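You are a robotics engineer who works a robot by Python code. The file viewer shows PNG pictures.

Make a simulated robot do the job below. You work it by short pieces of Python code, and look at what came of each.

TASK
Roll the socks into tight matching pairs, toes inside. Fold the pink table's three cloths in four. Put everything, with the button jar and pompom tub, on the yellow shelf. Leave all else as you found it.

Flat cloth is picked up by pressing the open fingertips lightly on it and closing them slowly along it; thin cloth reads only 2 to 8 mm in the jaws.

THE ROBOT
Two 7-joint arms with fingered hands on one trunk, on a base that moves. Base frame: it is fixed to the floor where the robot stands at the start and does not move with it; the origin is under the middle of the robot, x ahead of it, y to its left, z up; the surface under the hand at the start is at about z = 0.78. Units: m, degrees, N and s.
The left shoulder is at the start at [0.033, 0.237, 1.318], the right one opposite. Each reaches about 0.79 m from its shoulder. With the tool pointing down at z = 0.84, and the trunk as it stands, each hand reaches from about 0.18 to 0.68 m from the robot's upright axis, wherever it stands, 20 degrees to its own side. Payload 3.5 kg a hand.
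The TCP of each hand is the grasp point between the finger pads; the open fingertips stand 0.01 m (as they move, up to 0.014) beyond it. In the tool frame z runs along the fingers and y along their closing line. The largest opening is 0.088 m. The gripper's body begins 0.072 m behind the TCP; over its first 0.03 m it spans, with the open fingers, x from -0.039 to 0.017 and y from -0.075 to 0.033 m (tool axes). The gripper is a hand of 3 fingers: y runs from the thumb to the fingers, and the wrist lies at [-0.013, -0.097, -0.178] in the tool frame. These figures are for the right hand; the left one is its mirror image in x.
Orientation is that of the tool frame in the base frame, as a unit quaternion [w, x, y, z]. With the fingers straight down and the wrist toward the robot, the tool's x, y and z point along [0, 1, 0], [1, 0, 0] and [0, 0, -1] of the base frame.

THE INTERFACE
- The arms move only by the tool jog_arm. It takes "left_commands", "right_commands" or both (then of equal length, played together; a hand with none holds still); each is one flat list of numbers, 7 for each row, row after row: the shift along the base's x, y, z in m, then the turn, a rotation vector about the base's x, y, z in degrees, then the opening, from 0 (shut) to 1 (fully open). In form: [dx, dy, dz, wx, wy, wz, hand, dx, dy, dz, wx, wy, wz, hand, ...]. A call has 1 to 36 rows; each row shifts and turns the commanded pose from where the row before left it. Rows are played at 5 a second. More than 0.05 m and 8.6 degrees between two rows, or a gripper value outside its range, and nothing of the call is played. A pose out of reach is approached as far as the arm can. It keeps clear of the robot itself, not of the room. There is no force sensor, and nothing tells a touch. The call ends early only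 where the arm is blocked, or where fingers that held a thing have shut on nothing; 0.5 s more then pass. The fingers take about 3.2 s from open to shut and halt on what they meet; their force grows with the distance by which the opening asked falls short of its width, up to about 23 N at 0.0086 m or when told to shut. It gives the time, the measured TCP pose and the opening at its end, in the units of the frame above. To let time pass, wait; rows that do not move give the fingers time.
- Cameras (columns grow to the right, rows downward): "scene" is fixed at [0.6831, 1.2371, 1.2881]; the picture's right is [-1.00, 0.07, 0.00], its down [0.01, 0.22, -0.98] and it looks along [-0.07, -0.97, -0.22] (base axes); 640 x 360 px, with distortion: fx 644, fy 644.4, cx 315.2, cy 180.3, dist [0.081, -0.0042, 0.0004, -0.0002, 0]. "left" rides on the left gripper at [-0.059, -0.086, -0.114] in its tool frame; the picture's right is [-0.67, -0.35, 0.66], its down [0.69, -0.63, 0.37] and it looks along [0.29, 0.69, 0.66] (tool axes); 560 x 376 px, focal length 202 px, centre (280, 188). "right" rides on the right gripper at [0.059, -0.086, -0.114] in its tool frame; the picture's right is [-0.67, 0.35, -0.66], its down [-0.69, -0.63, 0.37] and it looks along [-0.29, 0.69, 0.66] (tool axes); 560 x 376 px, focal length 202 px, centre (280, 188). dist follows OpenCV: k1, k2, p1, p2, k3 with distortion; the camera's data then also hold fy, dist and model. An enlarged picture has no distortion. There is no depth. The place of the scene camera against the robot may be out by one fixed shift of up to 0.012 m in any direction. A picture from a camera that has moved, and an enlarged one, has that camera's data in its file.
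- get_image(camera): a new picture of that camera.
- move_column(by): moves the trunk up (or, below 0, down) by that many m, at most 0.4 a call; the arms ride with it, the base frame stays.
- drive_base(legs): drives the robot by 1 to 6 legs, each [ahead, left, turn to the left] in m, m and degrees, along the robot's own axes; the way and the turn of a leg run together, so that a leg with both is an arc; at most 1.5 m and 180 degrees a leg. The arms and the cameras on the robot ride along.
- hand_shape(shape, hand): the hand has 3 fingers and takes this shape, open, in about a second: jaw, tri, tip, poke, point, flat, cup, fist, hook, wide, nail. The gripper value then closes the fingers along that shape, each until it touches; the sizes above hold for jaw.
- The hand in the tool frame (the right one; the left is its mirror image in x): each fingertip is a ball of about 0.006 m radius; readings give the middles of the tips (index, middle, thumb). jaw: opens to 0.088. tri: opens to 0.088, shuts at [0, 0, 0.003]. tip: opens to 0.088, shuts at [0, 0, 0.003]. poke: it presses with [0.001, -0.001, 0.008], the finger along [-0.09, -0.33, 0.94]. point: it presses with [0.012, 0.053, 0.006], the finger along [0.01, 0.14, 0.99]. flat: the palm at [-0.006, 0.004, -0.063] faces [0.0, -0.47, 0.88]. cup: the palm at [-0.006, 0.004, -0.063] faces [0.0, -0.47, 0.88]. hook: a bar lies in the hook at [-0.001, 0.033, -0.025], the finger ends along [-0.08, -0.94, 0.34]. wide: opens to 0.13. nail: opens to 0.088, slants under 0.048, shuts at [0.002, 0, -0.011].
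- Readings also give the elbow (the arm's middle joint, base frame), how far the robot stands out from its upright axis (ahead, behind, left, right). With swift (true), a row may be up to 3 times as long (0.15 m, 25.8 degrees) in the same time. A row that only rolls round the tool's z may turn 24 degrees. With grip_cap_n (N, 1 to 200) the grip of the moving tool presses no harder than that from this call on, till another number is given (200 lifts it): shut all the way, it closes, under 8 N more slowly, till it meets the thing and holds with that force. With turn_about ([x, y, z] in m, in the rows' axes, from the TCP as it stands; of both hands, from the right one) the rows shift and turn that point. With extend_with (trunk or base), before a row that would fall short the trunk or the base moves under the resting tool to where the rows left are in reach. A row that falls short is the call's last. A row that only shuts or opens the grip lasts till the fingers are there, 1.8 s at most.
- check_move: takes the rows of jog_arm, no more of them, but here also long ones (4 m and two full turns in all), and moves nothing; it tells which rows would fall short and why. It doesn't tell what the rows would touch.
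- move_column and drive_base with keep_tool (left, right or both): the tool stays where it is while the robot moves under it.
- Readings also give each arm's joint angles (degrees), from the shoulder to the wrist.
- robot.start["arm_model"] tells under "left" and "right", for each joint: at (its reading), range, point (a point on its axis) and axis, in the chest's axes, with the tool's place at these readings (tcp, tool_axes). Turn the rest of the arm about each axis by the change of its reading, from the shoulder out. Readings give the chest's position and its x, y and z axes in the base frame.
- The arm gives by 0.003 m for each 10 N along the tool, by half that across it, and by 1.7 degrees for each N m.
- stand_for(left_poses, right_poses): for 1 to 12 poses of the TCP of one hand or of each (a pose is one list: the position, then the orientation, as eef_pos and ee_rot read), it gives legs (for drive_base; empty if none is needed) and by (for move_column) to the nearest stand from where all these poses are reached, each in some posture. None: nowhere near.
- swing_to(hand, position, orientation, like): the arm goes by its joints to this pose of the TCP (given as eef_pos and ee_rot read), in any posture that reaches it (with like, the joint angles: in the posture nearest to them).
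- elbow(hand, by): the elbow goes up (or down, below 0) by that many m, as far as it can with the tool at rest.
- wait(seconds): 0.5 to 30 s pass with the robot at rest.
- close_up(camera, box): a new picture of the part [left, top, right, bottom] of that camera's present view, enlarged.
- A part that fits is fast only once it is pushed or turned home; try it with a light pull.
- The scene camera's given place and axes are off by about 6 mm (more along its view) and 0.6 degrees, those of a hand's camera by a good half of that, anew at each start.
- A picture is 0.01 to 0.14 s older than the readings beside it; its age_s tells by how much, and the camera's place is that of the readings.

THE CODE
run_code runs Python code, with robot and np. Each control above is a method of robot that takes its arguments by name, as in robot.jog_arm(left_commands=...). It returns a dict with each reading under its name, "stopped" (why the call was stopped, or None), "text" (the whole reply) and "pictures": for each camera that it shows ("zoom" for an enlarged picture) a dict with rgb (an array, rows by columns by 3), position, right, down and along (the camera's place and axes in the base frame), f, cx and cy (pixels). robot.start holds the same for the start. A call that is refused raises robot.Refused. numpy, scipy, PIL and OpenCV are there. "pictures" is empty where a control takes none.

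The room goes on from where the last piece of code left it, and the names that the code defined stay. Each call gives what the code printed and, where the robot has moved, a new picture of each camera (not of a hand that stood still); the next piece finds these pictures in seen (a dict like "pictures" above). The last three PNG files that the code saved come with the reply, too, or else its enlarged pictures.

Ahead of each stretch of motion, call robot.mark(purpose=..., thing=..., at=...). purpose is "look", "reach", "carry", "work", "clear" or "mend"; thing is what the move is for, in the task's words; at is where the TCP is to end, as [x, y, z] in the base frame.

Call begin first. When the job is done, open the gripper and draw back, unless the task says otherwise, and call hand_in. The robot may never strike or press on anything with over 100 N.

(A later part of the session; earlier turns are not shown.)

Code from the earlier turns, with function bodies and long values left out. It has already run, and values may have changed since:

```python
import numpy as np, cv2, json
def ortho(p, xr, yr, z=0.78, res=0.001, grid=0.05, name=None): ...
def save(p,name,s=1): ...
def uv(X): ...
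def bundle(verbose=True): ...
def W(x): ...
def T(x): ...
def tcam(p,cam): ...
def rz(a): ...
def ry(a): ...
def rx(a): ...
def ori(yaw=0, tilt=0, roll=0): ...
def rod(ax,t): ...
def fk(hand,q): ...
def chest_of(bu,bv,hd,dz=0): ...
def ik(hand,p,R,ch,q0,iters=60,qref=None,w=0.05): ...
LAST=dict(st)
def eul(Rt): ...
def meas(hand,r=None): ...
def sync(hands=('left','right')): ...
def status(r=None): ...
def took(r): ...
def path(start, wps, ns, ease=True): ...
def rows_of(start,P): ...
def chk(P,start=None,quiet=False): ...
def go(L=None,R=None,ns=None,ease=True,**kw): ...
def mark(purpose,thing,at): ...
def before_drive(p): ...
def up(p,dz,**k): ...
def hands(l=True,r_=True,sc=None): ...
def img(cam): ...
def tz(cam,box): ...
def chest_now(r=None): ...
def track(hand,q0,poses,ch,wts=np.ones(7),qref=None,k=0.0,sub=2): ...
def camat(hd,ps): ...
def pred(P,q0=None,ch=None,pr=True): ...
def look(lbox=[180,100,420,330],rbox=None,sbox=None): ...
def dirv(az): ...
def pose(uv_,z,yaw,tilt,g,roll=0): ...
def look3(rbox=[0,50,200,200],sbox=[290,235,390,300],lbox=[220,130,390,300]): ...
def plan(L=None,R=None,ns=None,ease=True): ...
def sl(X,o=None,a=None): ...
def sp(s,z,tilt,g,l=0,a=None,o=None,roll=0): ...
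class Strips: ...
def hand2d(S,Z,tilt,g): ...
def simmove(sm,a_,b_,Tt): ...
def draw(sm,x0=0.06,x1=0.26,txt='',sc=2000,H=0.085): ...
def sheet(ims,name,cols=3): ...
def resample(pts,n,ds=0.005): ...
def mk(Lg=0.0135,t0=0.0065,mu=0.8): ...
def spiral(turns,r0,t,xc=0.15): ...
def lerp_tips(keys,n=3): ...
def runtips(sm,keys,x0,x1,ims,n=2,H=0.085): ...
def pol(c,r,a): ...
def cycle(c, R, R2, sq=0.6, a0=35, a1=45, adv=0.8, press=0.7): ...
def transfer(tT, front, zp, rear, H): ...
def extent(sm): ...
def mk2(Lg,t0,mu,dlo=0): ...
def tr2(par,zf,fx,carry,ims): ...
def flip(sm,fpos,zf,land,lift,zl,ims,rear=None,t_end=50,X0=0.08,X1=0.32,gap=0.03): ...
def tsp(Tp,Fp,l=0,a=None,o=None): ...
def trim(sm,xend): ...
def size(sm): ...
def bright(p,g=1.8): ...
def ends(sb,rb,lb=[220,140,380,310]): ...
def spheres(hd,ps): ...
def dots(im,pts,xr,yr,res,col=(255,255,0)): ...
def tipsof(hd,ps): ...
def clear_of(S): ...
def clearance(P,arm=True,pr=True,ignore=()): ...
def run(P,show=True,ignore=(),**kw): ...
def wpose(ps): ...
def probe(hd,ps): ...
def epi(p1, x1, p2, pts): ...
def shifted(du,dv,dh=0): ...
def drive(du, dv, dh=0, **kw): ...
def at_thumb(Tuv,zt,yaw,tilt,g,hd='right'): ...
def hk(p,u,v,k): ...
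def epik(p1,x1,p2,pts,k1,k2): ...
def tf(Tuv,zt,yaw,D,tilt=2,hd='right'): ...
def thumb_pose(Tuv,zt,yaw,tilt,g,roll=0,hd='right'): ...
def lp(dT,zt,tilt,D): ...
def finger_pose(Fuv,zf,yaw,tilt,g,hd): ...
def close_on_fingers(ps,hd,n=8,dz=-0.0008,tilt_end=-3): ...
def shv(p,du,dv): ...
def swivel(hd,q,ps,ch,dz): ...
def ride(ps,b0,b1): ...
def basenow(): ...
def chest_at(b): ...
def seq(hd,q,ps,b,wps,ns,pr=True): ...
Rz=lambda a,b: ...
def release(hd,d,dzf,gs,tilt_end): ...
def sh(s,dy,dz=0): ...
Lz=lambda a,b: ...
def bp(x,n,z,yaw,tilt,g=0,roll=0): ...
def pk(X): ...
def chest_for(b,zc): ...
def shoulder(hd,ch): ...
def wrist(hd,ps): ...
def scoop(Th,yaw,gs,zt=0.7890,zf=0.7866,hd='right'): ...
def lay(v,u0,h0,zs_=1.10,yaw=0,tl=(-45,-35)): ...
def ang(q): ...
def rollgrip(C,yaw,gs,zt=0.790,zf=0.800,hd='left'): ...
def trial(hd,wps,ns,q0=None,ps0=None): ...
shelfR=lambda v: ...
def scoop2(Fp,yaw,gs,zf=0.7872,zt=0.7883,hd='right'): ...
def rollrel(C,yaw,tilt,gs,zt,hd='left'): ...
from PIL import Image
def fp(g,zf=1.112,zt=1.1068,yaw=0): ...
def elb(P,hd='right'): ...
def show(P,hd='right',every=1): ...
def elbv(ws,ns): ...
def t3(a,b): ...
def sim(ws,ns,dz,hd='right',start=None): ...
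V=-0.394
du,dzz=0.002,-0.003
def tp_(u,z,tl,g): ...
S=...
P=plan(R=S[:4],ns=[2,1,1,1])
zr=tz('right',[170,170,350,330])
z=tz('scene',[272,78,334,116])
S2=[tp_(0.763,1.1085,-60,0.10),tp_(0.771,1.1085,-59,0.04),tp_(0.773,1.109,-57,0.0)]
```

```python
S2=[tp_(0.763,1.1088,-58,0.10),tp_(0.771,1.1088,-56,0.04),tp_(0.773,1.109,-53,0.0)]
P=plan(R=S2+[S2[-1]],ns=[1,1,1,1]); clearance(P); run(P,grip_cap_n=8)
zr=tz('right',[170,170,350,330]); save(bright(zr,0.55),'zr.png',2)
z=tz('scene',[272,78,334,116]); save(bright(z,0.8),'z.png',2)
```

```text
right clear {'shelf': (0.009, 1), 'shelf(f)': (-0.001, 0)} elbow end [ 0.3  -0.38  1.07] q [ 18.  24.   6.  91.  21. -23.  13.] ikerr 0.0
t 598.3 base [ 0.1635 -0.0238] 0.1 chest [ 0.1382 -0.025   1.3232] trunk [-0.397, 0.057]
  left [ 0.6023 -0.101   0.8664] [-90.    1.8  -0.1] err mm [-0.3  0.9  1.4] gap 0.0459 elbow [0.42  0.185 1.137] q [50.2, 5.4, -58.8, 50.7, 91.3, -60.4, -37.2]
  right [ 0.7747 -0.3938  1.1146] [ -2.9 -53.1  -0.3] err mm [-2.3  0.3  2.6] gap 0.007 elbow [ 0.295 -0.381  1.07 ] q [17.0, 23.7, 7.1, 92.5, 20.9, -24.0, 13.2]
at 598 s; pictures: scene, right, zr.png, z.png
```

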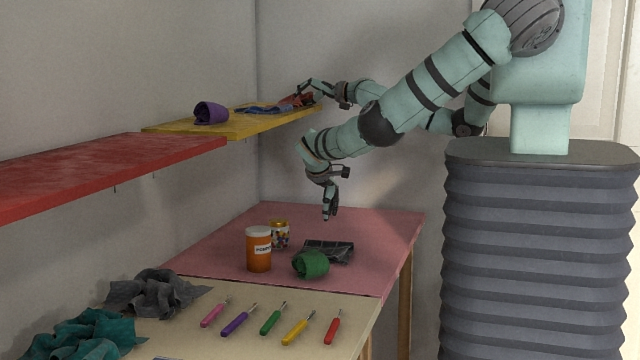

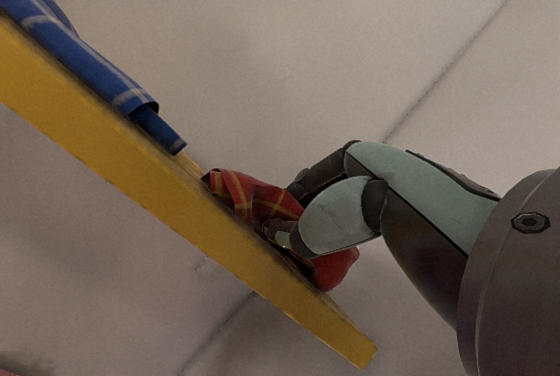

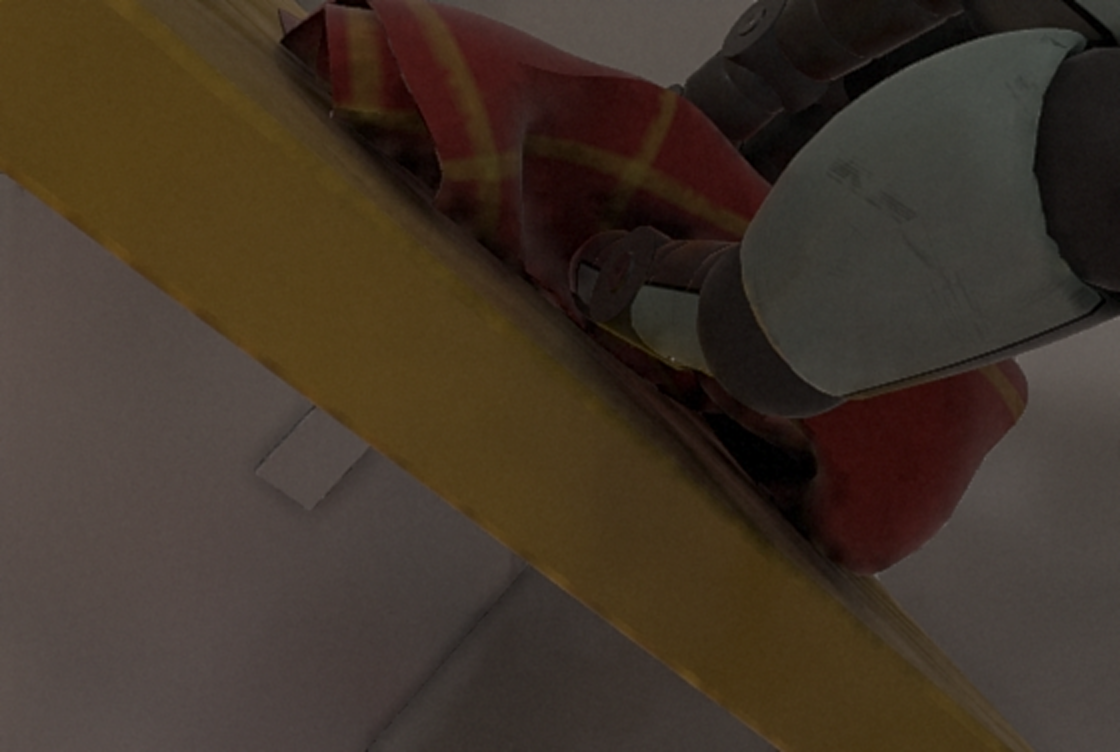

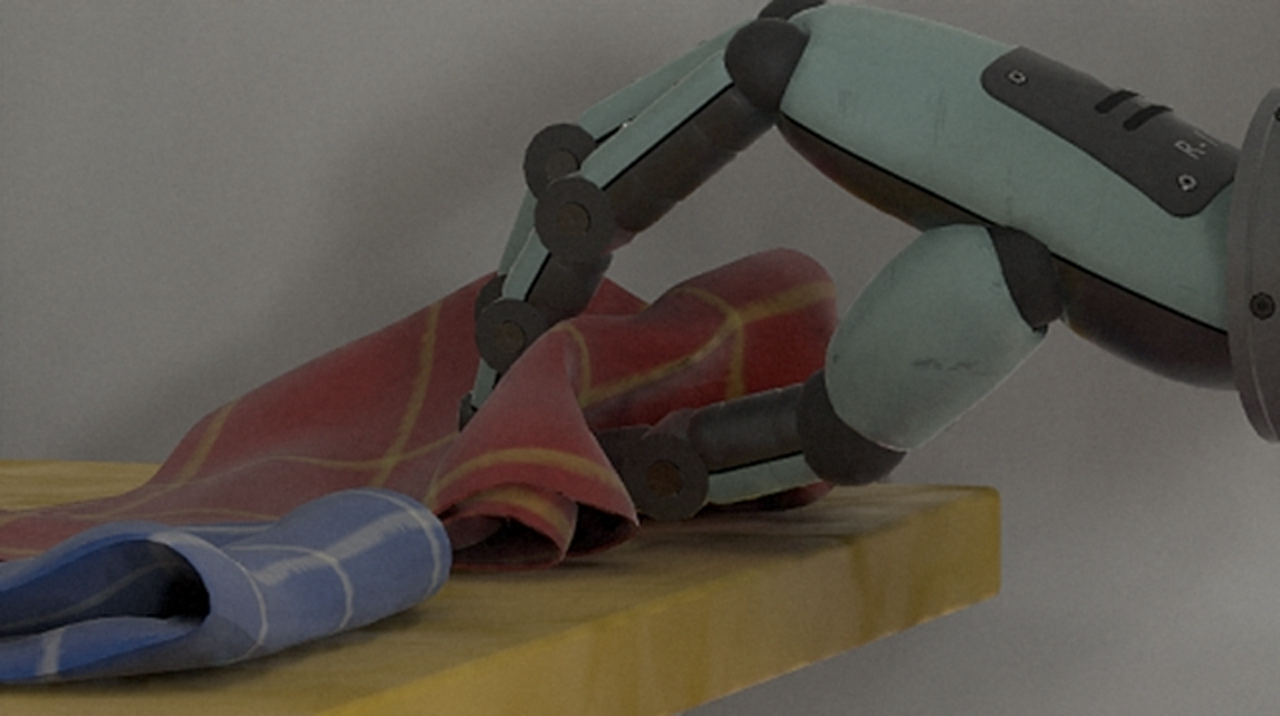

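```python
ws=[pose((0.775,-0.394),1.14,-3,-42,0),pose((0.80,-0.397),1.19,-2,-18,0),pose((0.845,-0.40),1.222,-2,-3,0)]
sim(ws,[2,4,4],0.0)
mark('mend','red cloth',ws[-1])
P=plan(R=ws,ns=[2,4,4]); clearance(P); run(P)
zr=tz('right',[130,150,370,370]); save(bright(zr,0.7),'zr.png',2)
z=tz('scene',[245,55,325,120]); save(bright(z,0.8),'z.png',2)
```

```text
[0.775, -0.394, 1.14, -3.0, -42.0, 0.0, 0.0] err 0.0000 elb v -0.406 z 1.091 [22.0, 28.0, 7.0, 96.0, 31.0, -47.0, 21.0] sw 0.436
   [0.8, -0.397, 1.19, -2.0, -18.0, 0.0, 0.0] err 0.0000 elb v -0.416 z 1.176 [44.0, 35.0, 5.0, 82.0, 53.0, -86.0, 30.0] sw 0.482
   [0.845, -0.4, 1.222, -2.0, -3.0, 0.0, 0.0] err 0.0000 elb v -0.392 z 1.289 [69.0, 35.0, 0.0, 45.0, 55.0, -92.0, 24.0] sw 0.565
right clear {'shelf': (0.024, 0), 'shelf(f)': (0.012, 0)} elbow end [ 0.47 -0.37  1.29] q [ 69.  35.   0.  44.  55. -91.  24.] ikerr 0.0
t 601.3 base [ 0.1635 -0.0238] 0.1 chest [ 0.1393 -0.025   1.3232] trunk [-0.397, 0.057]
  left [ 0.6025 -0.1011  0.8663] [-90.    1.8  -0.1] err mm [-0.1  0.9  1.3] gap 0.0459 elbow [0.419 0.186 1.136] q [50.1, 5.5, -58.9, 51.0, 91.2, -60.4, -36.9]
  right [ 0.8439 -0.3991  1.2247] [-2.2 -3.2 -0.1] err mm [-1.1  0.9  2.7] gap 0.0073 elbow [ 0.471 -0.372  1.285] q [68.3, 35.1, 1.0, 47.4, 55.4, -93.9, 25.6]
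at 602 s; pictures: scene, right, zr.png, z.png
```

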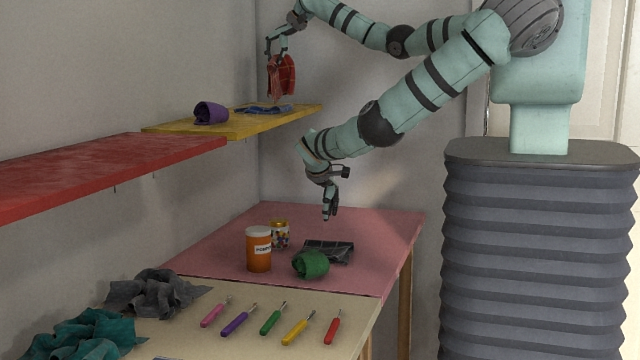

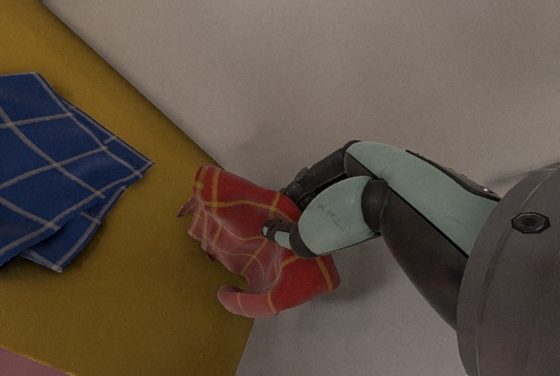

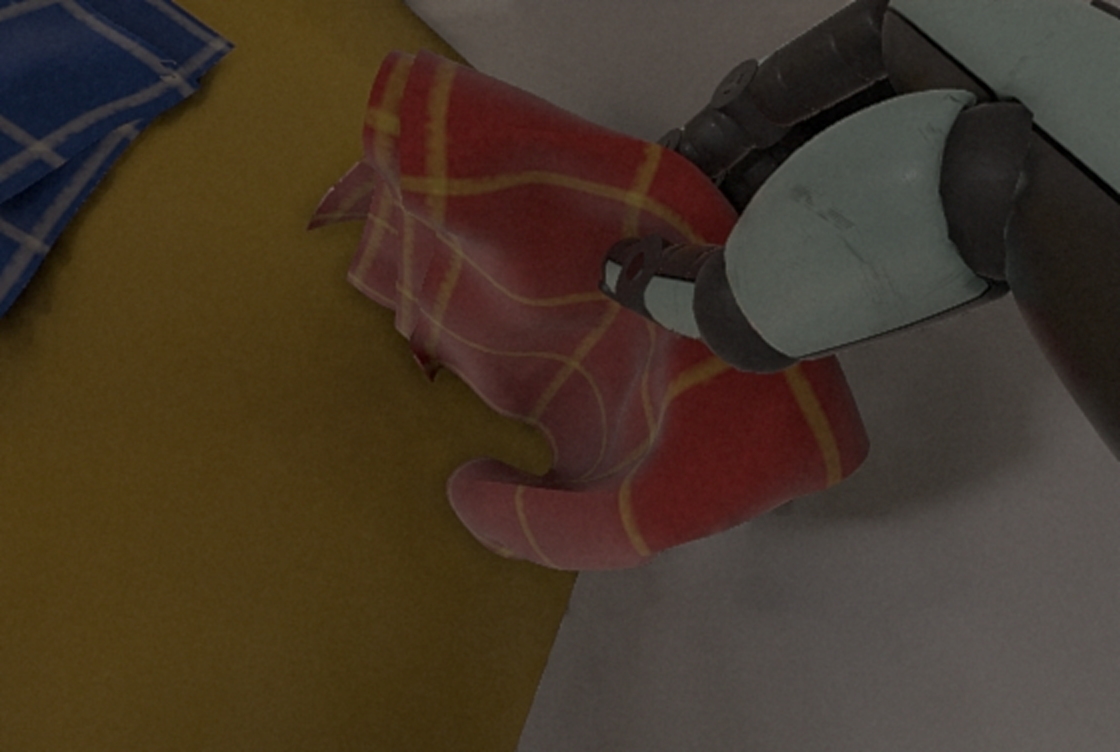

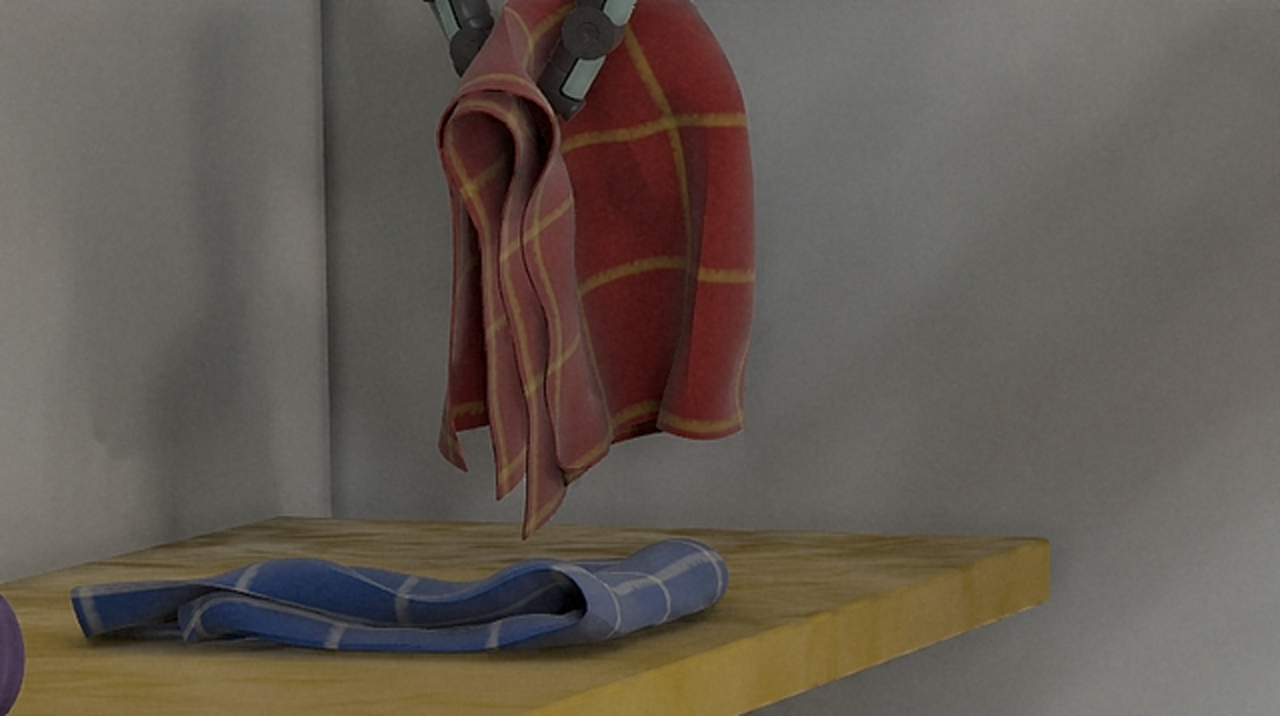

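```python
for n,a,b in [('l2 edge',(745,118),(645,553)),('l1 edge',(753,275),(548,565)),('hem edge',(742,425),(500,550)),('bulge',(660,428),(452,480)),('c4',(465,470),(308,230)),('c3',(498,498),(348,278)),('c2',(525,538),(398,332)),('c1',(567,483),(433,380)),('l2 x long2',(668,125),(668,392)),('U bottom',(615,435),(550,445))]:
    print(n,t3(a,b))
z2=tz('scene',[250,35,320,100]); save(bright(z2,0.7),'z2.png',2)
print(LAST['right_fingertips'])
```

```text
l2 edge (array([ 0.797 , -0.4275,  1.2163]), [0.0004, 0.0004])
l1 edge (array([ 0.7976, -0.4344,  1.1749]), [0.0007, 0.0007])
hem edge (array([ 0.8046, -0.4433,  1.1344]), [0.0013, 0.0013])
bulge (array([ 0.8161, -0.4199,  1.1348]), [0.0023, 0.0023])
c4 (array([ 0.8482, -0.3488,  1.1294]), [0.0006, 0.0006])
c3 (array([ 0.8467, -0.3671,  1.1209]), [0.0013, 0.0013])
c2 (array([ 0.848 , -0.3918,  1.108 ]), [0.001, 0.001])
c1 (array([ 0.8389, -0.4055,  1.121 ]), [0.0009, 0.0009])
l2 x long2 (array([ 0.8211, -0.4217,  1.2161]), [0.0051, 0.0051])
U bottom (array([ 0.8395, -0.4465,  1.1304]), [0.0009, 0.0009])
[[0.0054, 0.0071, 0.0018], [-0.0093, 0.009, 0.0029], [0.0007, -0.0058, 0.0011]]
at 602 s; pictures: z2.png
```

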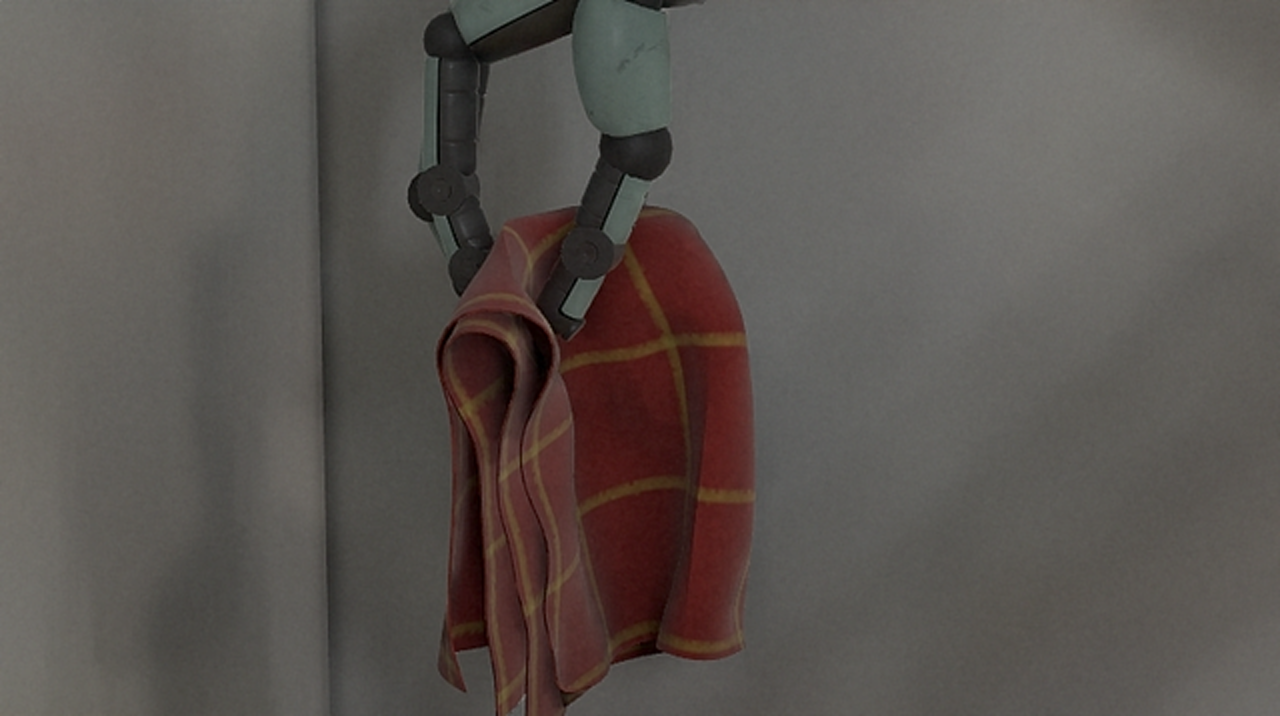

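```python
ws=[pose((0.76,-0.388),1.228,-2,10,0),pose((0.712,-0.383),1.205,-2,22,0),pose((0.708,-0.383),1.155,-2,28,0),pose((0.745,-0.384),1.133,-2,24,0),pose((0.795,-0.385),1.126,-2,11,0),pose((0.838,-0.386),1.119,-2,-1,0)]
ns=[3,2,2,3,3,3]
sim(ws,ns,0.0); P=plan(R=ws,ns=ns); clearance(P)
```

```text
[0.76, -0.388, 1.228, -2.0, 10.0, 0.0, 0.0] err 0.0000 elb v -0.391 z 1.252 [62.0, 33.0, 8.0, 65.0, 71.0, -131.0, 47.0] sw 0.525
   [0.712, -0.383, 1.205, -2.0, 22.0, 0.0, 0.0] err 0.0000 elb v -0.383 z 1.234 [59.0, 30.0, 12.0, 69.0, 91.0, -161.0, 70.0] sw 0.516
   [0.708, -0.383, 1.155, -2.0, 28.0, 0.0, 0.0] err 0.0000 elb v -0.380 z 1.219 [57.0, 29.0, 11.0, 64.0, 84.0, -155.0, 63.0] sw 0.529
   [0.745, -0.384, 1.133, -2.0, 24.0, 0.0, 0.0] err 0.0000 elb v -0.382 z 1.233 [60.0, 30.0, 5.0, 54.0, 68.0, -130.0, 44.0] sw 0.550
   [0.795, -0.385, 1.126, -2.0, 11.0, 0.0, 0.0] err 0.0000 elb v -0.385 z 1.234 [59.0, 31.0, 1.0, 51.0, 58.0, -105.0, 32.0] sw 0.555
   [0.838, -0.386, 1.119, -2.0, -1.0, 0.0, 0.0] err 0.0000 elb v -0.385 z 1.230 [59.0, 31.0, -1.0, 48.0, 51.0, -83.0, 23.0] sw 0.560
right clear {'shelf(f)': (0.01, 15)} elbow end [ 0.46 -0.37  1.23] q [ 59.  31.  -1.  48.  51. -83.  23.] ikerr 0.0
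at 602 s; pictures: none, as the robot has not moved
```

```python
ws=[pose((0.76,-0.388),1.228,-2,7,0),pose((0.712,-0.383),1.205,-2,15,0),pose((0.71,-0.383),1.155,-2,23,0),pose((0.75,-0.384),1.133,-2,24,0),pose((0.80,-0.385),1.127,-2,12,0)]
ns=[3,2,2,3,3]
sim(ws,ns,0.0)
mark('mend','red cloth',pose((0.838,-0.386),1.119,-2,-1,0))
P=plan(R=ws,ns=ns); run(P)
zr=tz('right',[90,120,400,376]); save(bright(zr,0.7),'zr.png',2)
z=tz('scene',[255,72,345,128]); save(bright(z,0.8),'z.png',2)
```

```text
[0.76, -0.388, 1.228, -2.0, 7.0, 0.0, 0.0] err 0.0000 elb v -0.395 z 1.242 [60.0, 34.0, 8.0, 69.0, 71.0, -129.0, 47.0] sw 0.516
   [0.712, -0.383, 1.205, -2.0, 15.0, 0.0, 0.0] err 0.0000 elb v -0.391 z 1.214 [55.0, 31.0, 11.0, 78.0, 86.0, -152.0, 64.0] sw 0.493
   [0.71, -0.383, 1.155, -2.0, 23.0, 0.0, 0.0] err 0.0000 elb v -0.387 z 1.206 [54.0, 30.0, 9.0, 70.0, 82.0, -149.0, 60.0] sw 0.514
   [0.75, -0.384, 1.133, -2.0, 24.0, 0.0, 0.0] err 0.0000 elb v -0.382 z 1.240 [61.0, 31.0, 4.0, 51.0, 68.0, -127.0, 43.0] sw 0.555
   [0.8, -0.385, 1.127, -2.0, 12.0, 0.0, 0.0] err 0.0000 elb v -0.383 z 1.247 [62.0, 32.0, -0.0, 46.0, 59.0, -103.0, 30.0] sw 0.563
t 604.7 base [ 0.1635 -0.0238] 0.1 chest [ 0.1391 -0.0251  1.3244] trunk [-0.397, 0.057]
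  left [ 0.6025 -0.1011  0.8663] [-90.    1.8  -0.1] err mm [-0.1  0.9  1.3] gap 0.0459 elbow [0.42  0.185 1.138] q [50.1, 5.3, -58.8, 50.6, 91.2, -60.2, -37.3]
  right [ 0.799  -0.3841  1.1289] [-2.  11.9 -0. ] err mm [-1.   0.9  1.9] gap 0.0073 elbow [ 0.46  -0.377  1.25 ] q [61.4, 34.7, -7.2, 48.5, 65.0, -102.5, 33.6]
at 605 s; pictures: scene, right, zr.png, z.png
```

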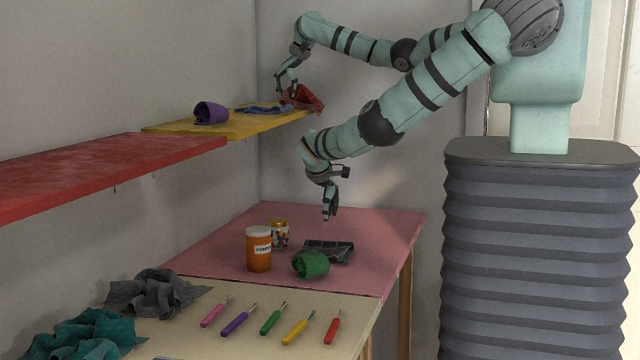

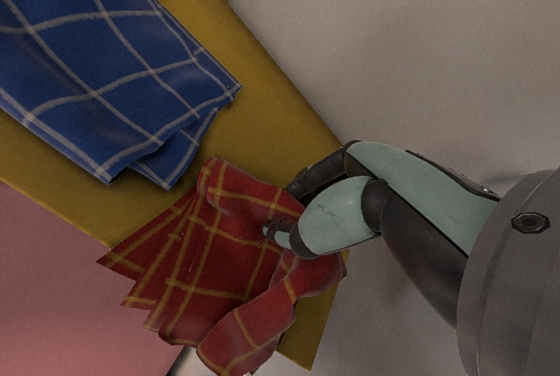

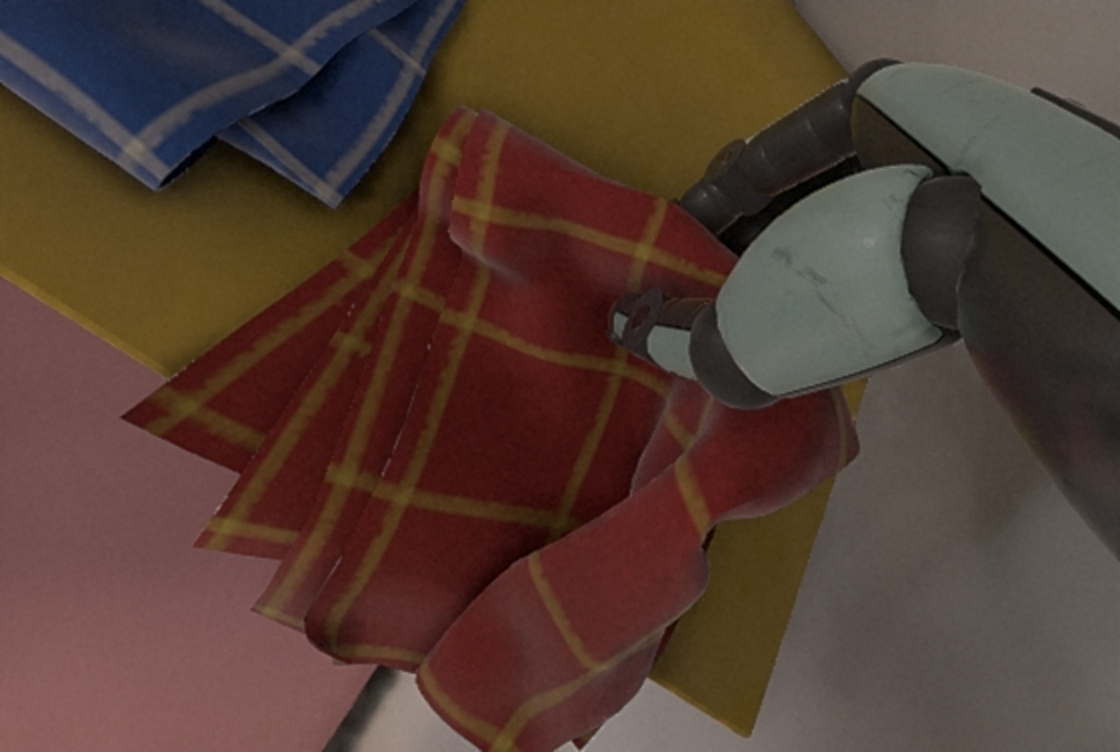

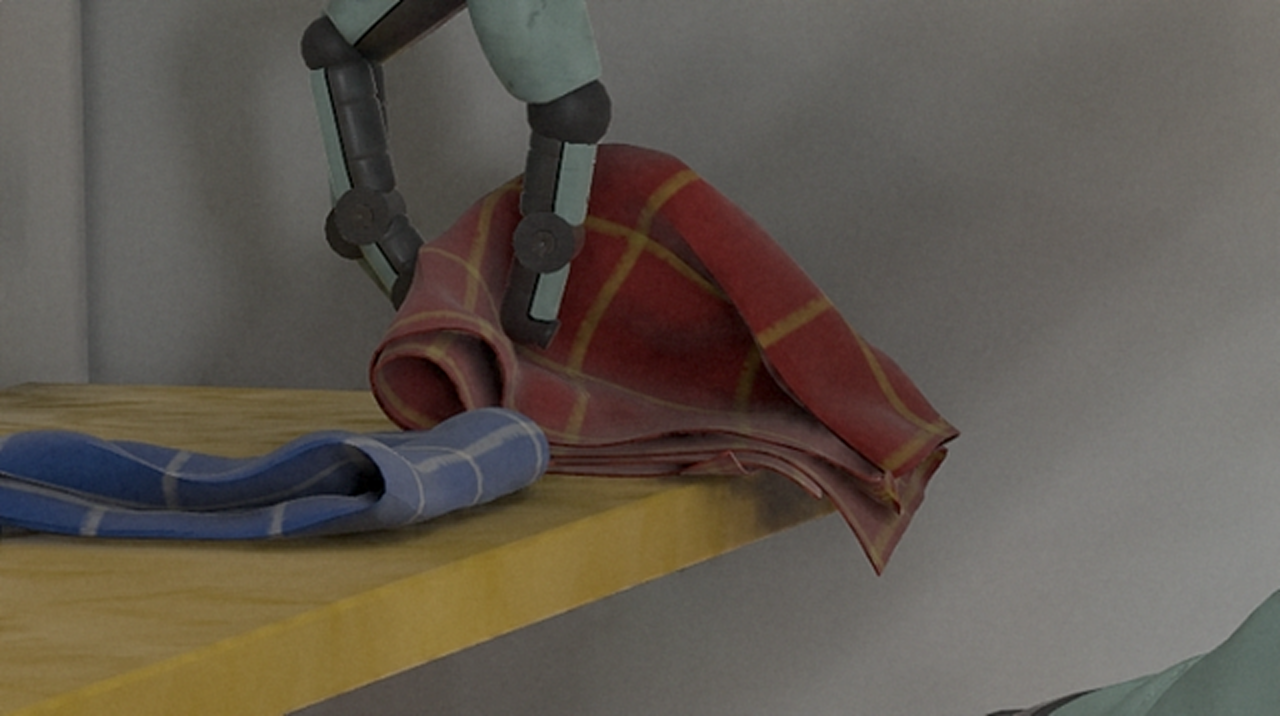

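```python
ws=[pose((0.818,-0.387),1.116,1,6,0,4),pose((0.824,-0.388),1.117,1,3,0.22,4),pose((0.826,-0.390),1.124,0,0,0.5,2),pose((0.822,-0.392),1.145,-2,-2,0.6,0)]
ns=[2,1,2,2]
sim(ws,ns,0.0)
P=plan(R=ws,ns=ns); clearance(P); run(P)
zr=tz('right',[90,120,400,376]); save(bright(zr,0.7),'zr.png',2)
z=tz('scene',[250,72,340,128]); save(bright(z,0.8),'z.png',2)
```

```text
[0.818, -0.387, 1.116, 1.0, 6.0, 4.0, 0.0] err 0.0000 elb v -0.400 z 1.247 [61.0, 35.0, -6.0, 43.0, 64.0, -90.0, 23.0] sw 0.567
   [0.824, -0.388, 1.117, 1.0, 3.0, 4.0, 0.22] err 0.0000 elb v -0.402 z 1.242 [60.0, 35.0, -6.0, 45.0, 63.0, -86.0, 22.0] sw 0.564
   [0.826, -0.39, 1.124, 0.0, 0.0, 2.0, 0.5] err 0.0000 elb v -0.405 z 1.232 [57.0, 36.0, -6.0, 51.0, 61.0, -85.0, 24.0] sw 0.555
   [0.822, -0.392, 1.145, -2.0, -2.0, 0.0, 0.6] err 0.0000 elb v -0.407 z 1.229 [56.0, 37.0, -6.0, 57.0, 60.0, -88.0, 30.0] sw 0.543
right clear {'shelf(f)': (0.005, 1)} elbow end [ 0.45 -0.39  1.23] q [ 56.  37.  -6.  57.  60. -88.  30.] ikerr 0.0
t 607.0 base [ 0.1635 -0.0238] 0.1 chest [ 0.1387 -0.0251  1.3244] trunk [-0.397, 0.057]
  left [ 0.6023 -0.1011  0.8664] [-90.    1.8  -0.1] err mm [-0.3  0.8  1.4] gap 0.0459 elbow [0.42  0.185 1.138] q [50.1, 5.3, -58.8, 50.5, 91.3, -60.2, -37.4]
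  right [ 0.8197 -0.3907  1.1473] [-2.  -2.   0.1] err mm [-2.3  1.3  2.3] gap 0.0481 elbow [ 0.443 -0.395  1.227] q [55.2, 36.8, -5.9, 59.7, 59.9, -89.9, 31.2]
at 608 s; pictures: scene, right, zr.png, z.png
```

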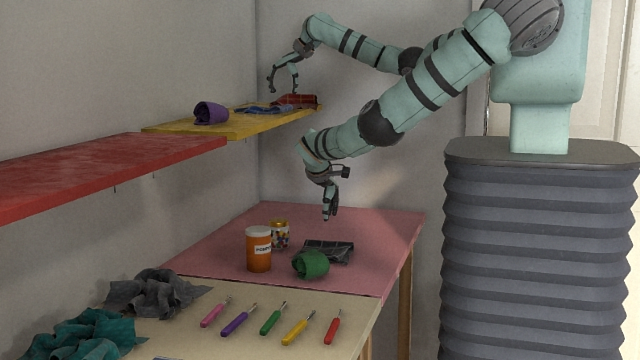

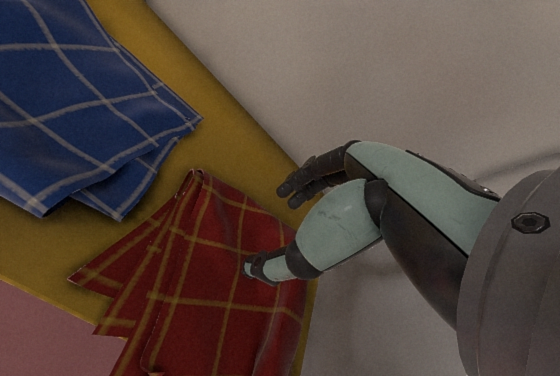

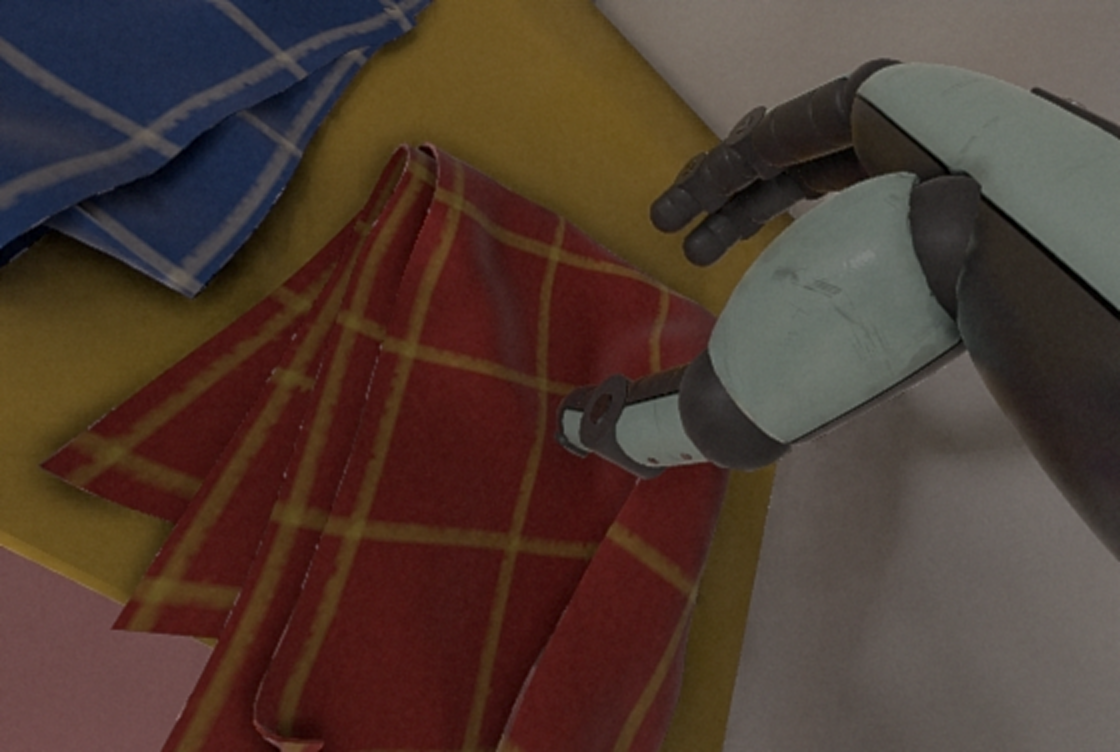

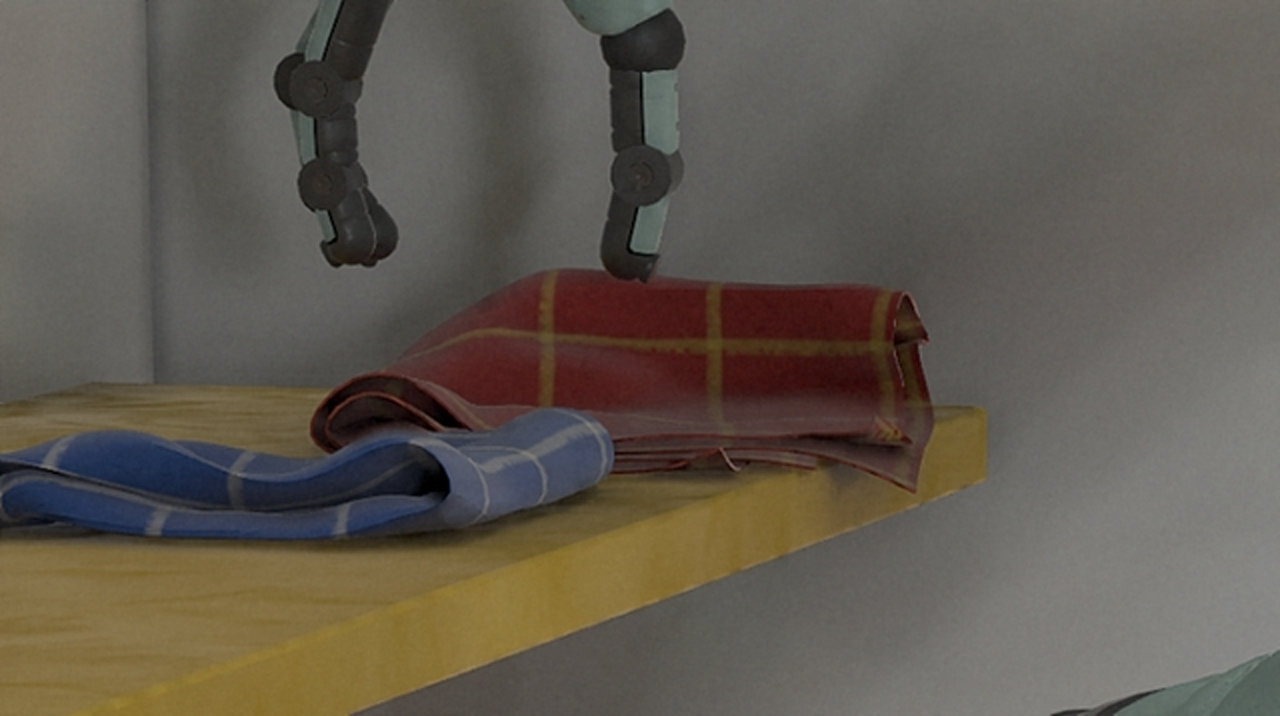

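```python
ws=[pose((0.79,-0.385),1.165,-2,-4,0.5),pose((0.735,-0.372),1.165,-2,-8,0.4)]
sim(ws,[2,3],0.0)
mark('mend','red cloth',ws[-1])
P=plan(R=ws,ns=[2,3]); run(P)
pr=img('right')
zr=tz('right',[120,110,370,330]); save(bright(zr,0.7),'zr.png',2)
o=ortho(zr,(0.67,0.89),(-0.50,-0.29),z=1.105,res=0.00028,grid=0.02)
Image.fromarray(np.clip(255*(o/255.)**0.75,0,255).astype(np.uint8)).save('o.png')
z=tz('scene',[265,82,335,122]); save(bright(z,0.8),'z.png',2)
```

```text
[0.79, -0.385, 1.165, -2.0, -4.0, 0.0, 0.5] err 0.0000 elb v -0.417 z 1.206 [49.0, 39.0, -4.0, 73.0, 63.0, -97.0, 38.0] sw 0.505
   [0.735, -0.372, 1.165, -2.0, -8.0, 0.0, 0.4] err 0.0000 elb v -0.434 z 1.168 [38.0, 40.0, -1.0, 95.0, 65.0, -102.0, 48.0] sw 0.440
t 609.2 base [ 0.1635 -0.0238] 0.1 chest [ 0.1385 -0.0252  1.3243] trunk [-0.397, 0.057]
  left [ 0.6025 -0.1011  0.8663] [-90.    1.8  -0.1] err mm [-0.1  0.9  1.3] gap 0.0459 elbow [0.42  0.185 1.138] q [50.1, 5.2, -58.7, 50.3, 91.4, -60.3, -37.5]
  right [ 0.7331 -0.3713  1.167 ] [-2.2 -8.4 -0.1] err mm [-1.9  0.7  2. ] gap 0.0351 elbow [ 0.378 -0.435  1.168] q [37.3, 40.4, -0.9, 96.3, 65.0, -102.9, 48.7]
at 609 s; pictures: scene, right, zr.png, o.png, z.png
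```

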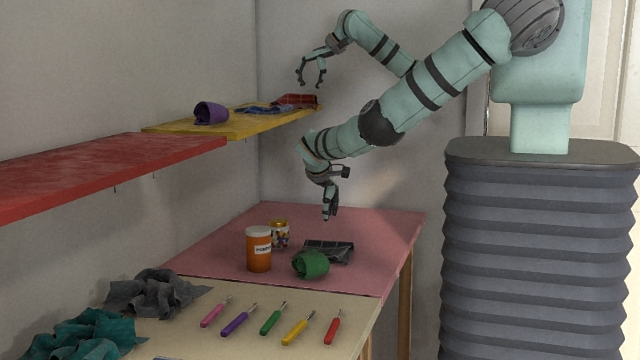

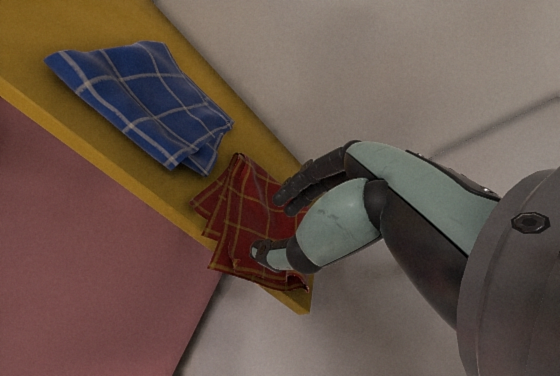

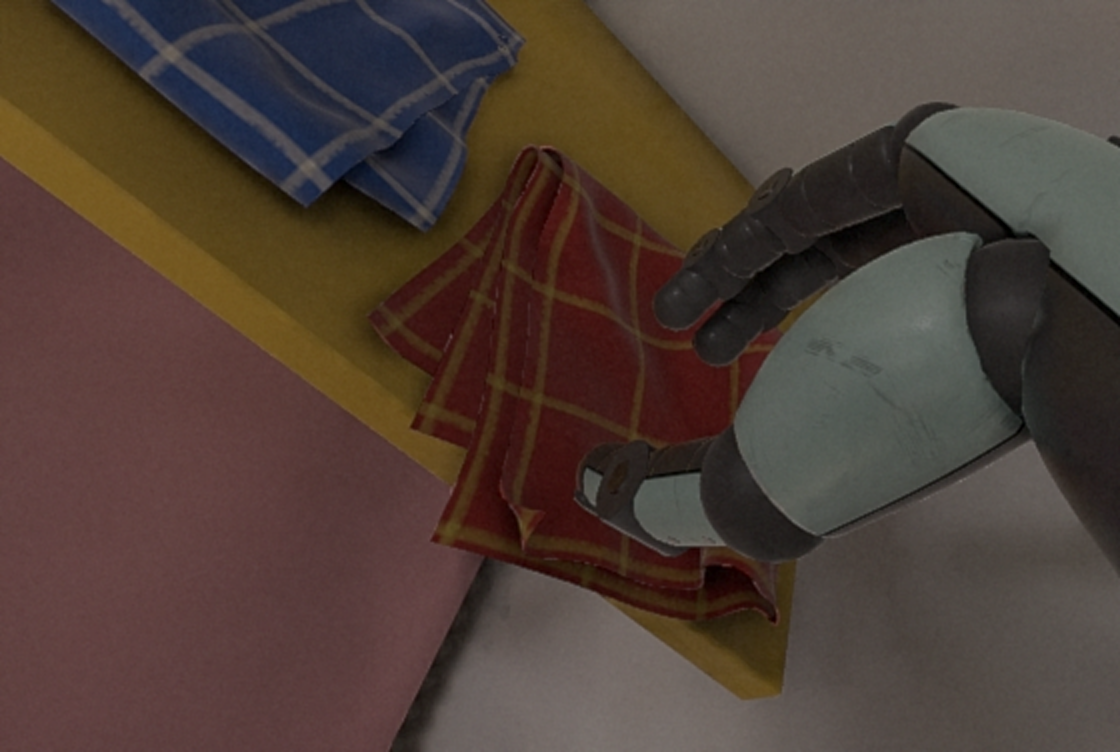

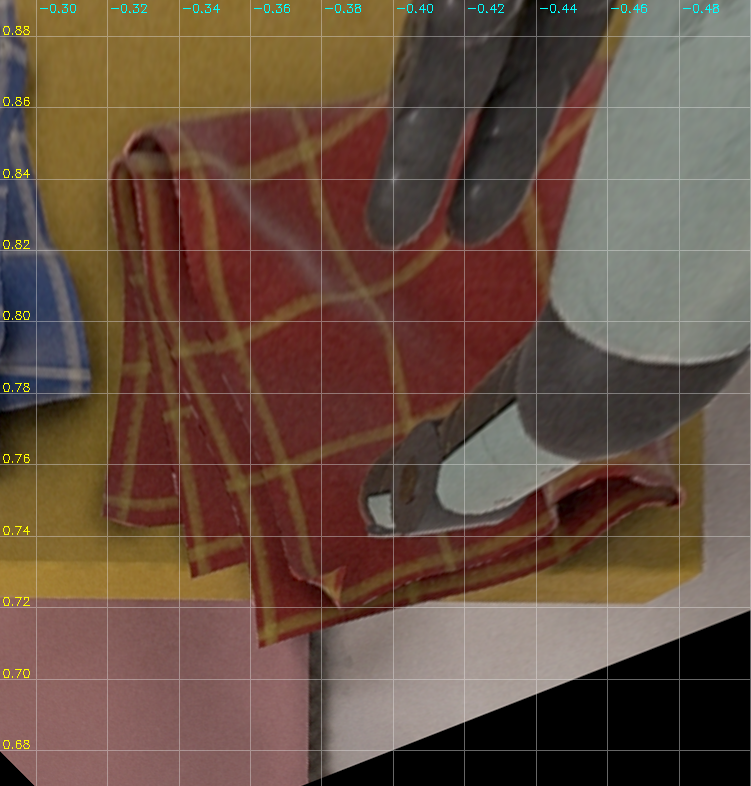

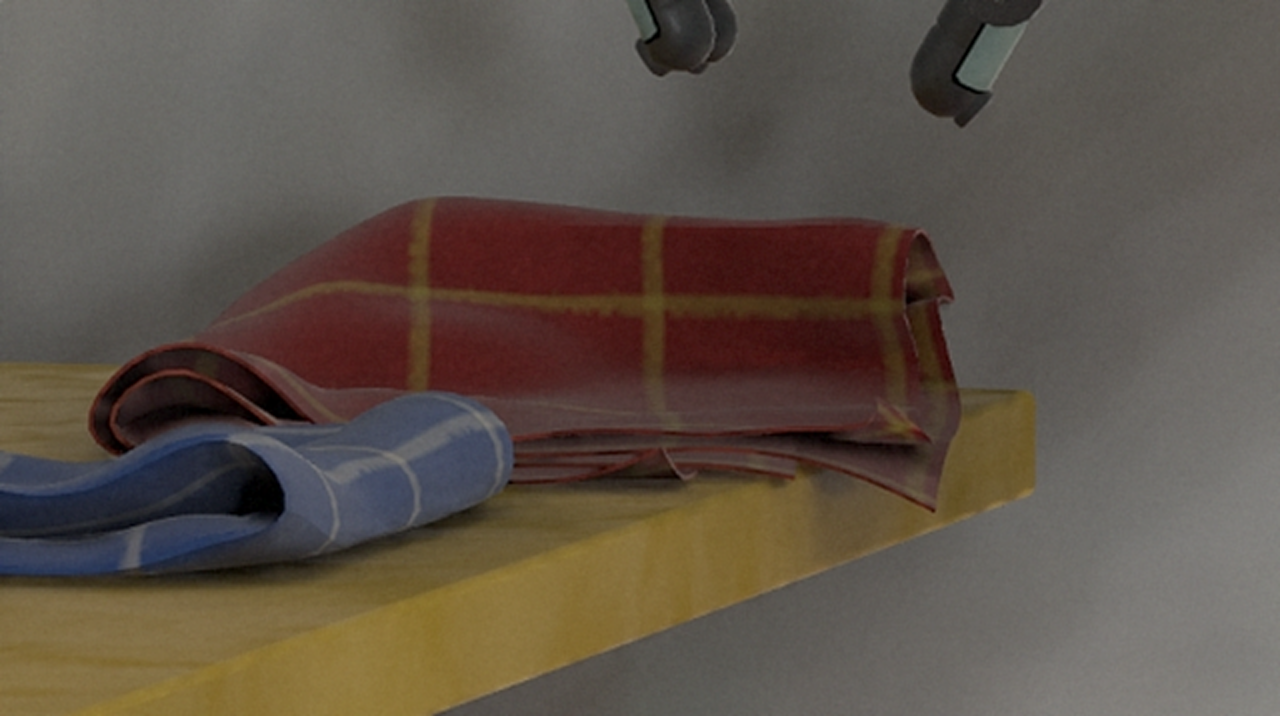

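```python
V=-0.391; du,dzz=0.002,-0.002
def tp_(u,z,tl,g,yw=4): return thumb_pose((u+du,V),z+dzz,yw,tl,g)
S=[tp_(0.684,1.115,-35,0.4),tp_(0.703,1.086,-54,0.38),tp_(0.721,1.089,-61,0.27),tp_(0.725,1.103,-57,0.13)]
for s in S: print(np.round(s,3),np.round(tipsof('right',s)-[du,0,dzz],4).tolist())
sim(S,[4,3,1,1],0.0)
mark('mend','red cloth',S[-1])
P=plan(R=S,ns=[4,3,1,1]); clearance(P); run(P)
zr=tz('right',[170,160,370,330]); save(bright(zr,0.55),'zr.png',2)
z=tz('scene',[280,82,340,120]); save(bright(z,0.8),'z.png',2)
```

```text
[  0.704  -0.39    1.128   4.    -35.      0.      0.4  ] [[0.7227, -0.3813, 1.1413], [0.7239, -0.3992, 1.1413], [0.684, -0.391, 1.115]]
[  0.717  -0.39    1.104   4.    -54.      0.      0.38 ] [[0.73, -0.3821, 1.1222], [0.7312, -0.4001, 1.1222], [0.703, -0.391, 1.086]]
[  0.73   -0.391   1.104   4.    -61.      0.      0.27 ] [[0.7387, -0.3827, 1.1198], [0.7399, -0.4007, 1.1198], [0.721, -0.391, 1.089]]
[  0.732  -0.391   1.112   4.    -57.      0.      0.13 ] [[0.7381, -0.3831, 1.1221], [0.7393, -0.401, 1.1221], [0.725, -0.391, 1.103]]
   [0.704, -0.39, 1.128, 4.0, -35.0, 0.0, 0.4] err 0.0000 elb v -0.442 z 1.093 [12.0, 36.0, 8.0, 109.0, 48.0, -57.0, 21.0] sw 0.389
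   [0.717, -0.39, 1.104, 4.0, -54.0, 0.0, 0.38] err 0.0000 elb v -0.427 z 1.069 [6.0, 30.0, 5.0, 101.0, 39.0, -19.0, 1.0] sw 0.418
   [0.73, -0.391, 1.104, 4.0, -61.0, 0.0, 0.27] err 0.0000 elb v -0.430 z 1.073 [7.0, 32.0, 2.0, 95.0, 38.0, -4.0, -4.0] sw 0.439
   [0.732, -0.391, 1.112, 4.0, -57.0, 0.0, 0.13] err 0.0000 elb v -0.427 z 1.072 [8.0, 31.0, 4.0, 98.0, 40.0, -14.0, -1.0] sw 0.430
right clear {'wallR': (0.007, 2), 'shelf(f)': (0.006, 8)} elbow end [ 0.25 -0.42  1.07] q [  8.  31.   4.  97.  40. -14.  -1.] ikerr 0.0
right clear {'wallR': (0.007, 2), 'shelf(f)': (0.006, 8)} elbow end [ 0.25 -0.42  1.07] q [  8.  31.   4.  97.  40. -14.  -1.] ikerr 0.0
Traceback (most recent call last):
  File "code358", line 7, in <module>
    P=plan(R=S,ns=[4,3,1,1]); clearance(P); run(P)
                                            ~~~^^^
  File "code79", line 35, in run
    if bad: clearance(P); raise RuntimeError('not run, too close: '+str(bad))
                          ^^^^^^^^^^^^^^^^^^^^^^^^^^^^^^^^^^^^^^^^^^^^^^^^^^^
RuntimeError: not run, too close: [('right', 'wallR', (0.007, 2))]
at 609 s; pictures: none, as the robot has not moved
```

```python
for yw in [-8,-14]:
    print(yw)
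    S=[pose((0.728,-0.372),1.155,yw*0.8,-24,0.4),tp_(0.688,1.112,-40,0.4,yw),tp_(0.703,1.086,-51,0.38,yw),tp_(0.721,1.089,-57,0.27,yw),tp_(0.725,1.103,-54,0.13,yw)]
    sim(S,[2,3,2,1,1],0.0); clearance(plan(R=S,ns=[2,3,2,1,1]))
    for s in S[1:]: print(np.round(tipsof('right',s)-[du,0,dzz],4).tolist())
```

```text
-8
   [0.728, -0.372, 1.155, -6.4, -24.0, 0.0, 0.4] err 0.0000 elb v -0.435 z 1.140 [30.0, 39.0, 0.0, 103.0, 53.0, -91.0, 48.0] sw 0.412
   [0.707, -0.393, 1.127, -8.0, -40.0, 0.0, 0.4] err 0.0000 elb v -0.436 z 1.096 [15.0, 36.0, 2.0, 112.0, 30.0, -66.0, 44.0] sw 0.378
   [0.718, -0.393, 1.103, -8.0, -51.0, 0.0, 0.38] err 0.0000 elb v -0.416 z 1.071 [8.0, 31.0, 2.0, 109.0, 12.0, -43.0, 41.0] sw 0.387
   [0.731, -0.392, 1.103, -8.0, -57.0, 0.0, 0.27] err 0.0000 elb v -0.399 z 1.060 [7.0, 26.0, 3.0, 105.0, 2.0, -32.0, 39.0] sw 0.402
   [0.732, -0.392, 1.112, -8.0, -54.0, 0.0, 0.13] err 0.0000 elb v -0.383 z 1.052 [8.0, 22.0, 5.0, 100.0, -7.0, -21.0, 38.0] sw 0.420
right clear {'wallR': (0.018, 4), 'shelf(f)': (0.006, 9)} elbow end [ 0.26 -0.39  1.06] q [  9.  25.   3. 102.  -2. -27.  39.] ikerr 0.0
[[0.7254, -0.3892, 1.1416], [0.7229, -0.407, 1.1416], [0.688, -0.391, 1.112]]
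[[0.7331, -0.3882, 1.1207], [0.7306, -0.406, 1.1207], [0.703, -0.391, 1.086]]
[[0.7421, -0.3869, 1.1184], [0.7396, -0.4047, 1.1184], [0.721, -0.391, 1.089]]
[[0.7404, -0.3861, 1.1214], [0.7379, -0.4039, 1.1214], [0.725, -0.391, 1.103]]
-14
   [0.728, -0.372, 1.155, -11.2, -24.0, 0.0, 0.4] err 0.0000 elb v -0.432 z 1.140 [31.0, 38.0, -1.0, 103.0, 50.0, -93.0, 52.0] sw 0.410
   [0.706, -0.395, 1.127, -14.0, -40.0, 0.0, 0.4] err 0.0000 elb v -0.434 z 1.098 [16.0, 36.0, -1.0, 113.0, 23.0, -71.0, 54.0] sw 0.374
   [0.717, -0.394, 1.103, -14.0, -51.0, 0.0, 0.38] err 0.0000 elb v -0.419 z 1.074 [9.0, 32.0, -2.0, 110.0, 2.0, -50.0, 55.0] sw 0.384
   [0.731, -0.393, 1.103, -14.0, -57.0, 0.0, 0.27] err 0.0000 elb v -0.400 z 1.063 [8.0, 28.0, -1.0, 106.0, -11.0, -39.0, 57.0] sw 0.399
   [0.732, -0.392, 1.112, -14.0, -54.0, 0.0, 0.13] err 0.0000 elb v -0.376 z 1.052 [9.0, 22.0, 1.0, 101.0, -25.0, -28.0, 59.0] sw 0.417
right clear {'wallR': (0.019, 4), 'shelf(f)': (0.006, 9)} elbow end [ 0.26 -0.39  1.06] q [ 10.  26.  -1. 103. -17. -35.  58.] ikerr 0.0
[[0.7254, -0.3931, 1.1416], [0.721, -0.4106, 1.1416], [0.688, -0.391, 1.112]]
[[0.7332, -0.3913, 1.1207], [0.7288, -0.4088, 1.1207], [0.703, -0.391, 1.086]]
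[[0.7424, -0.3891, 1.1184], [0.7381, -0.4066, 1.1184], [0.721, -0.391, 1.089]]
[[0.7408, -0.3877, 1.1214], [0.7365, -0.4052, 1.1214], [0.725, -0.391, 1.103]]
at 609 s; pictures: none, as the robot has not moved
```

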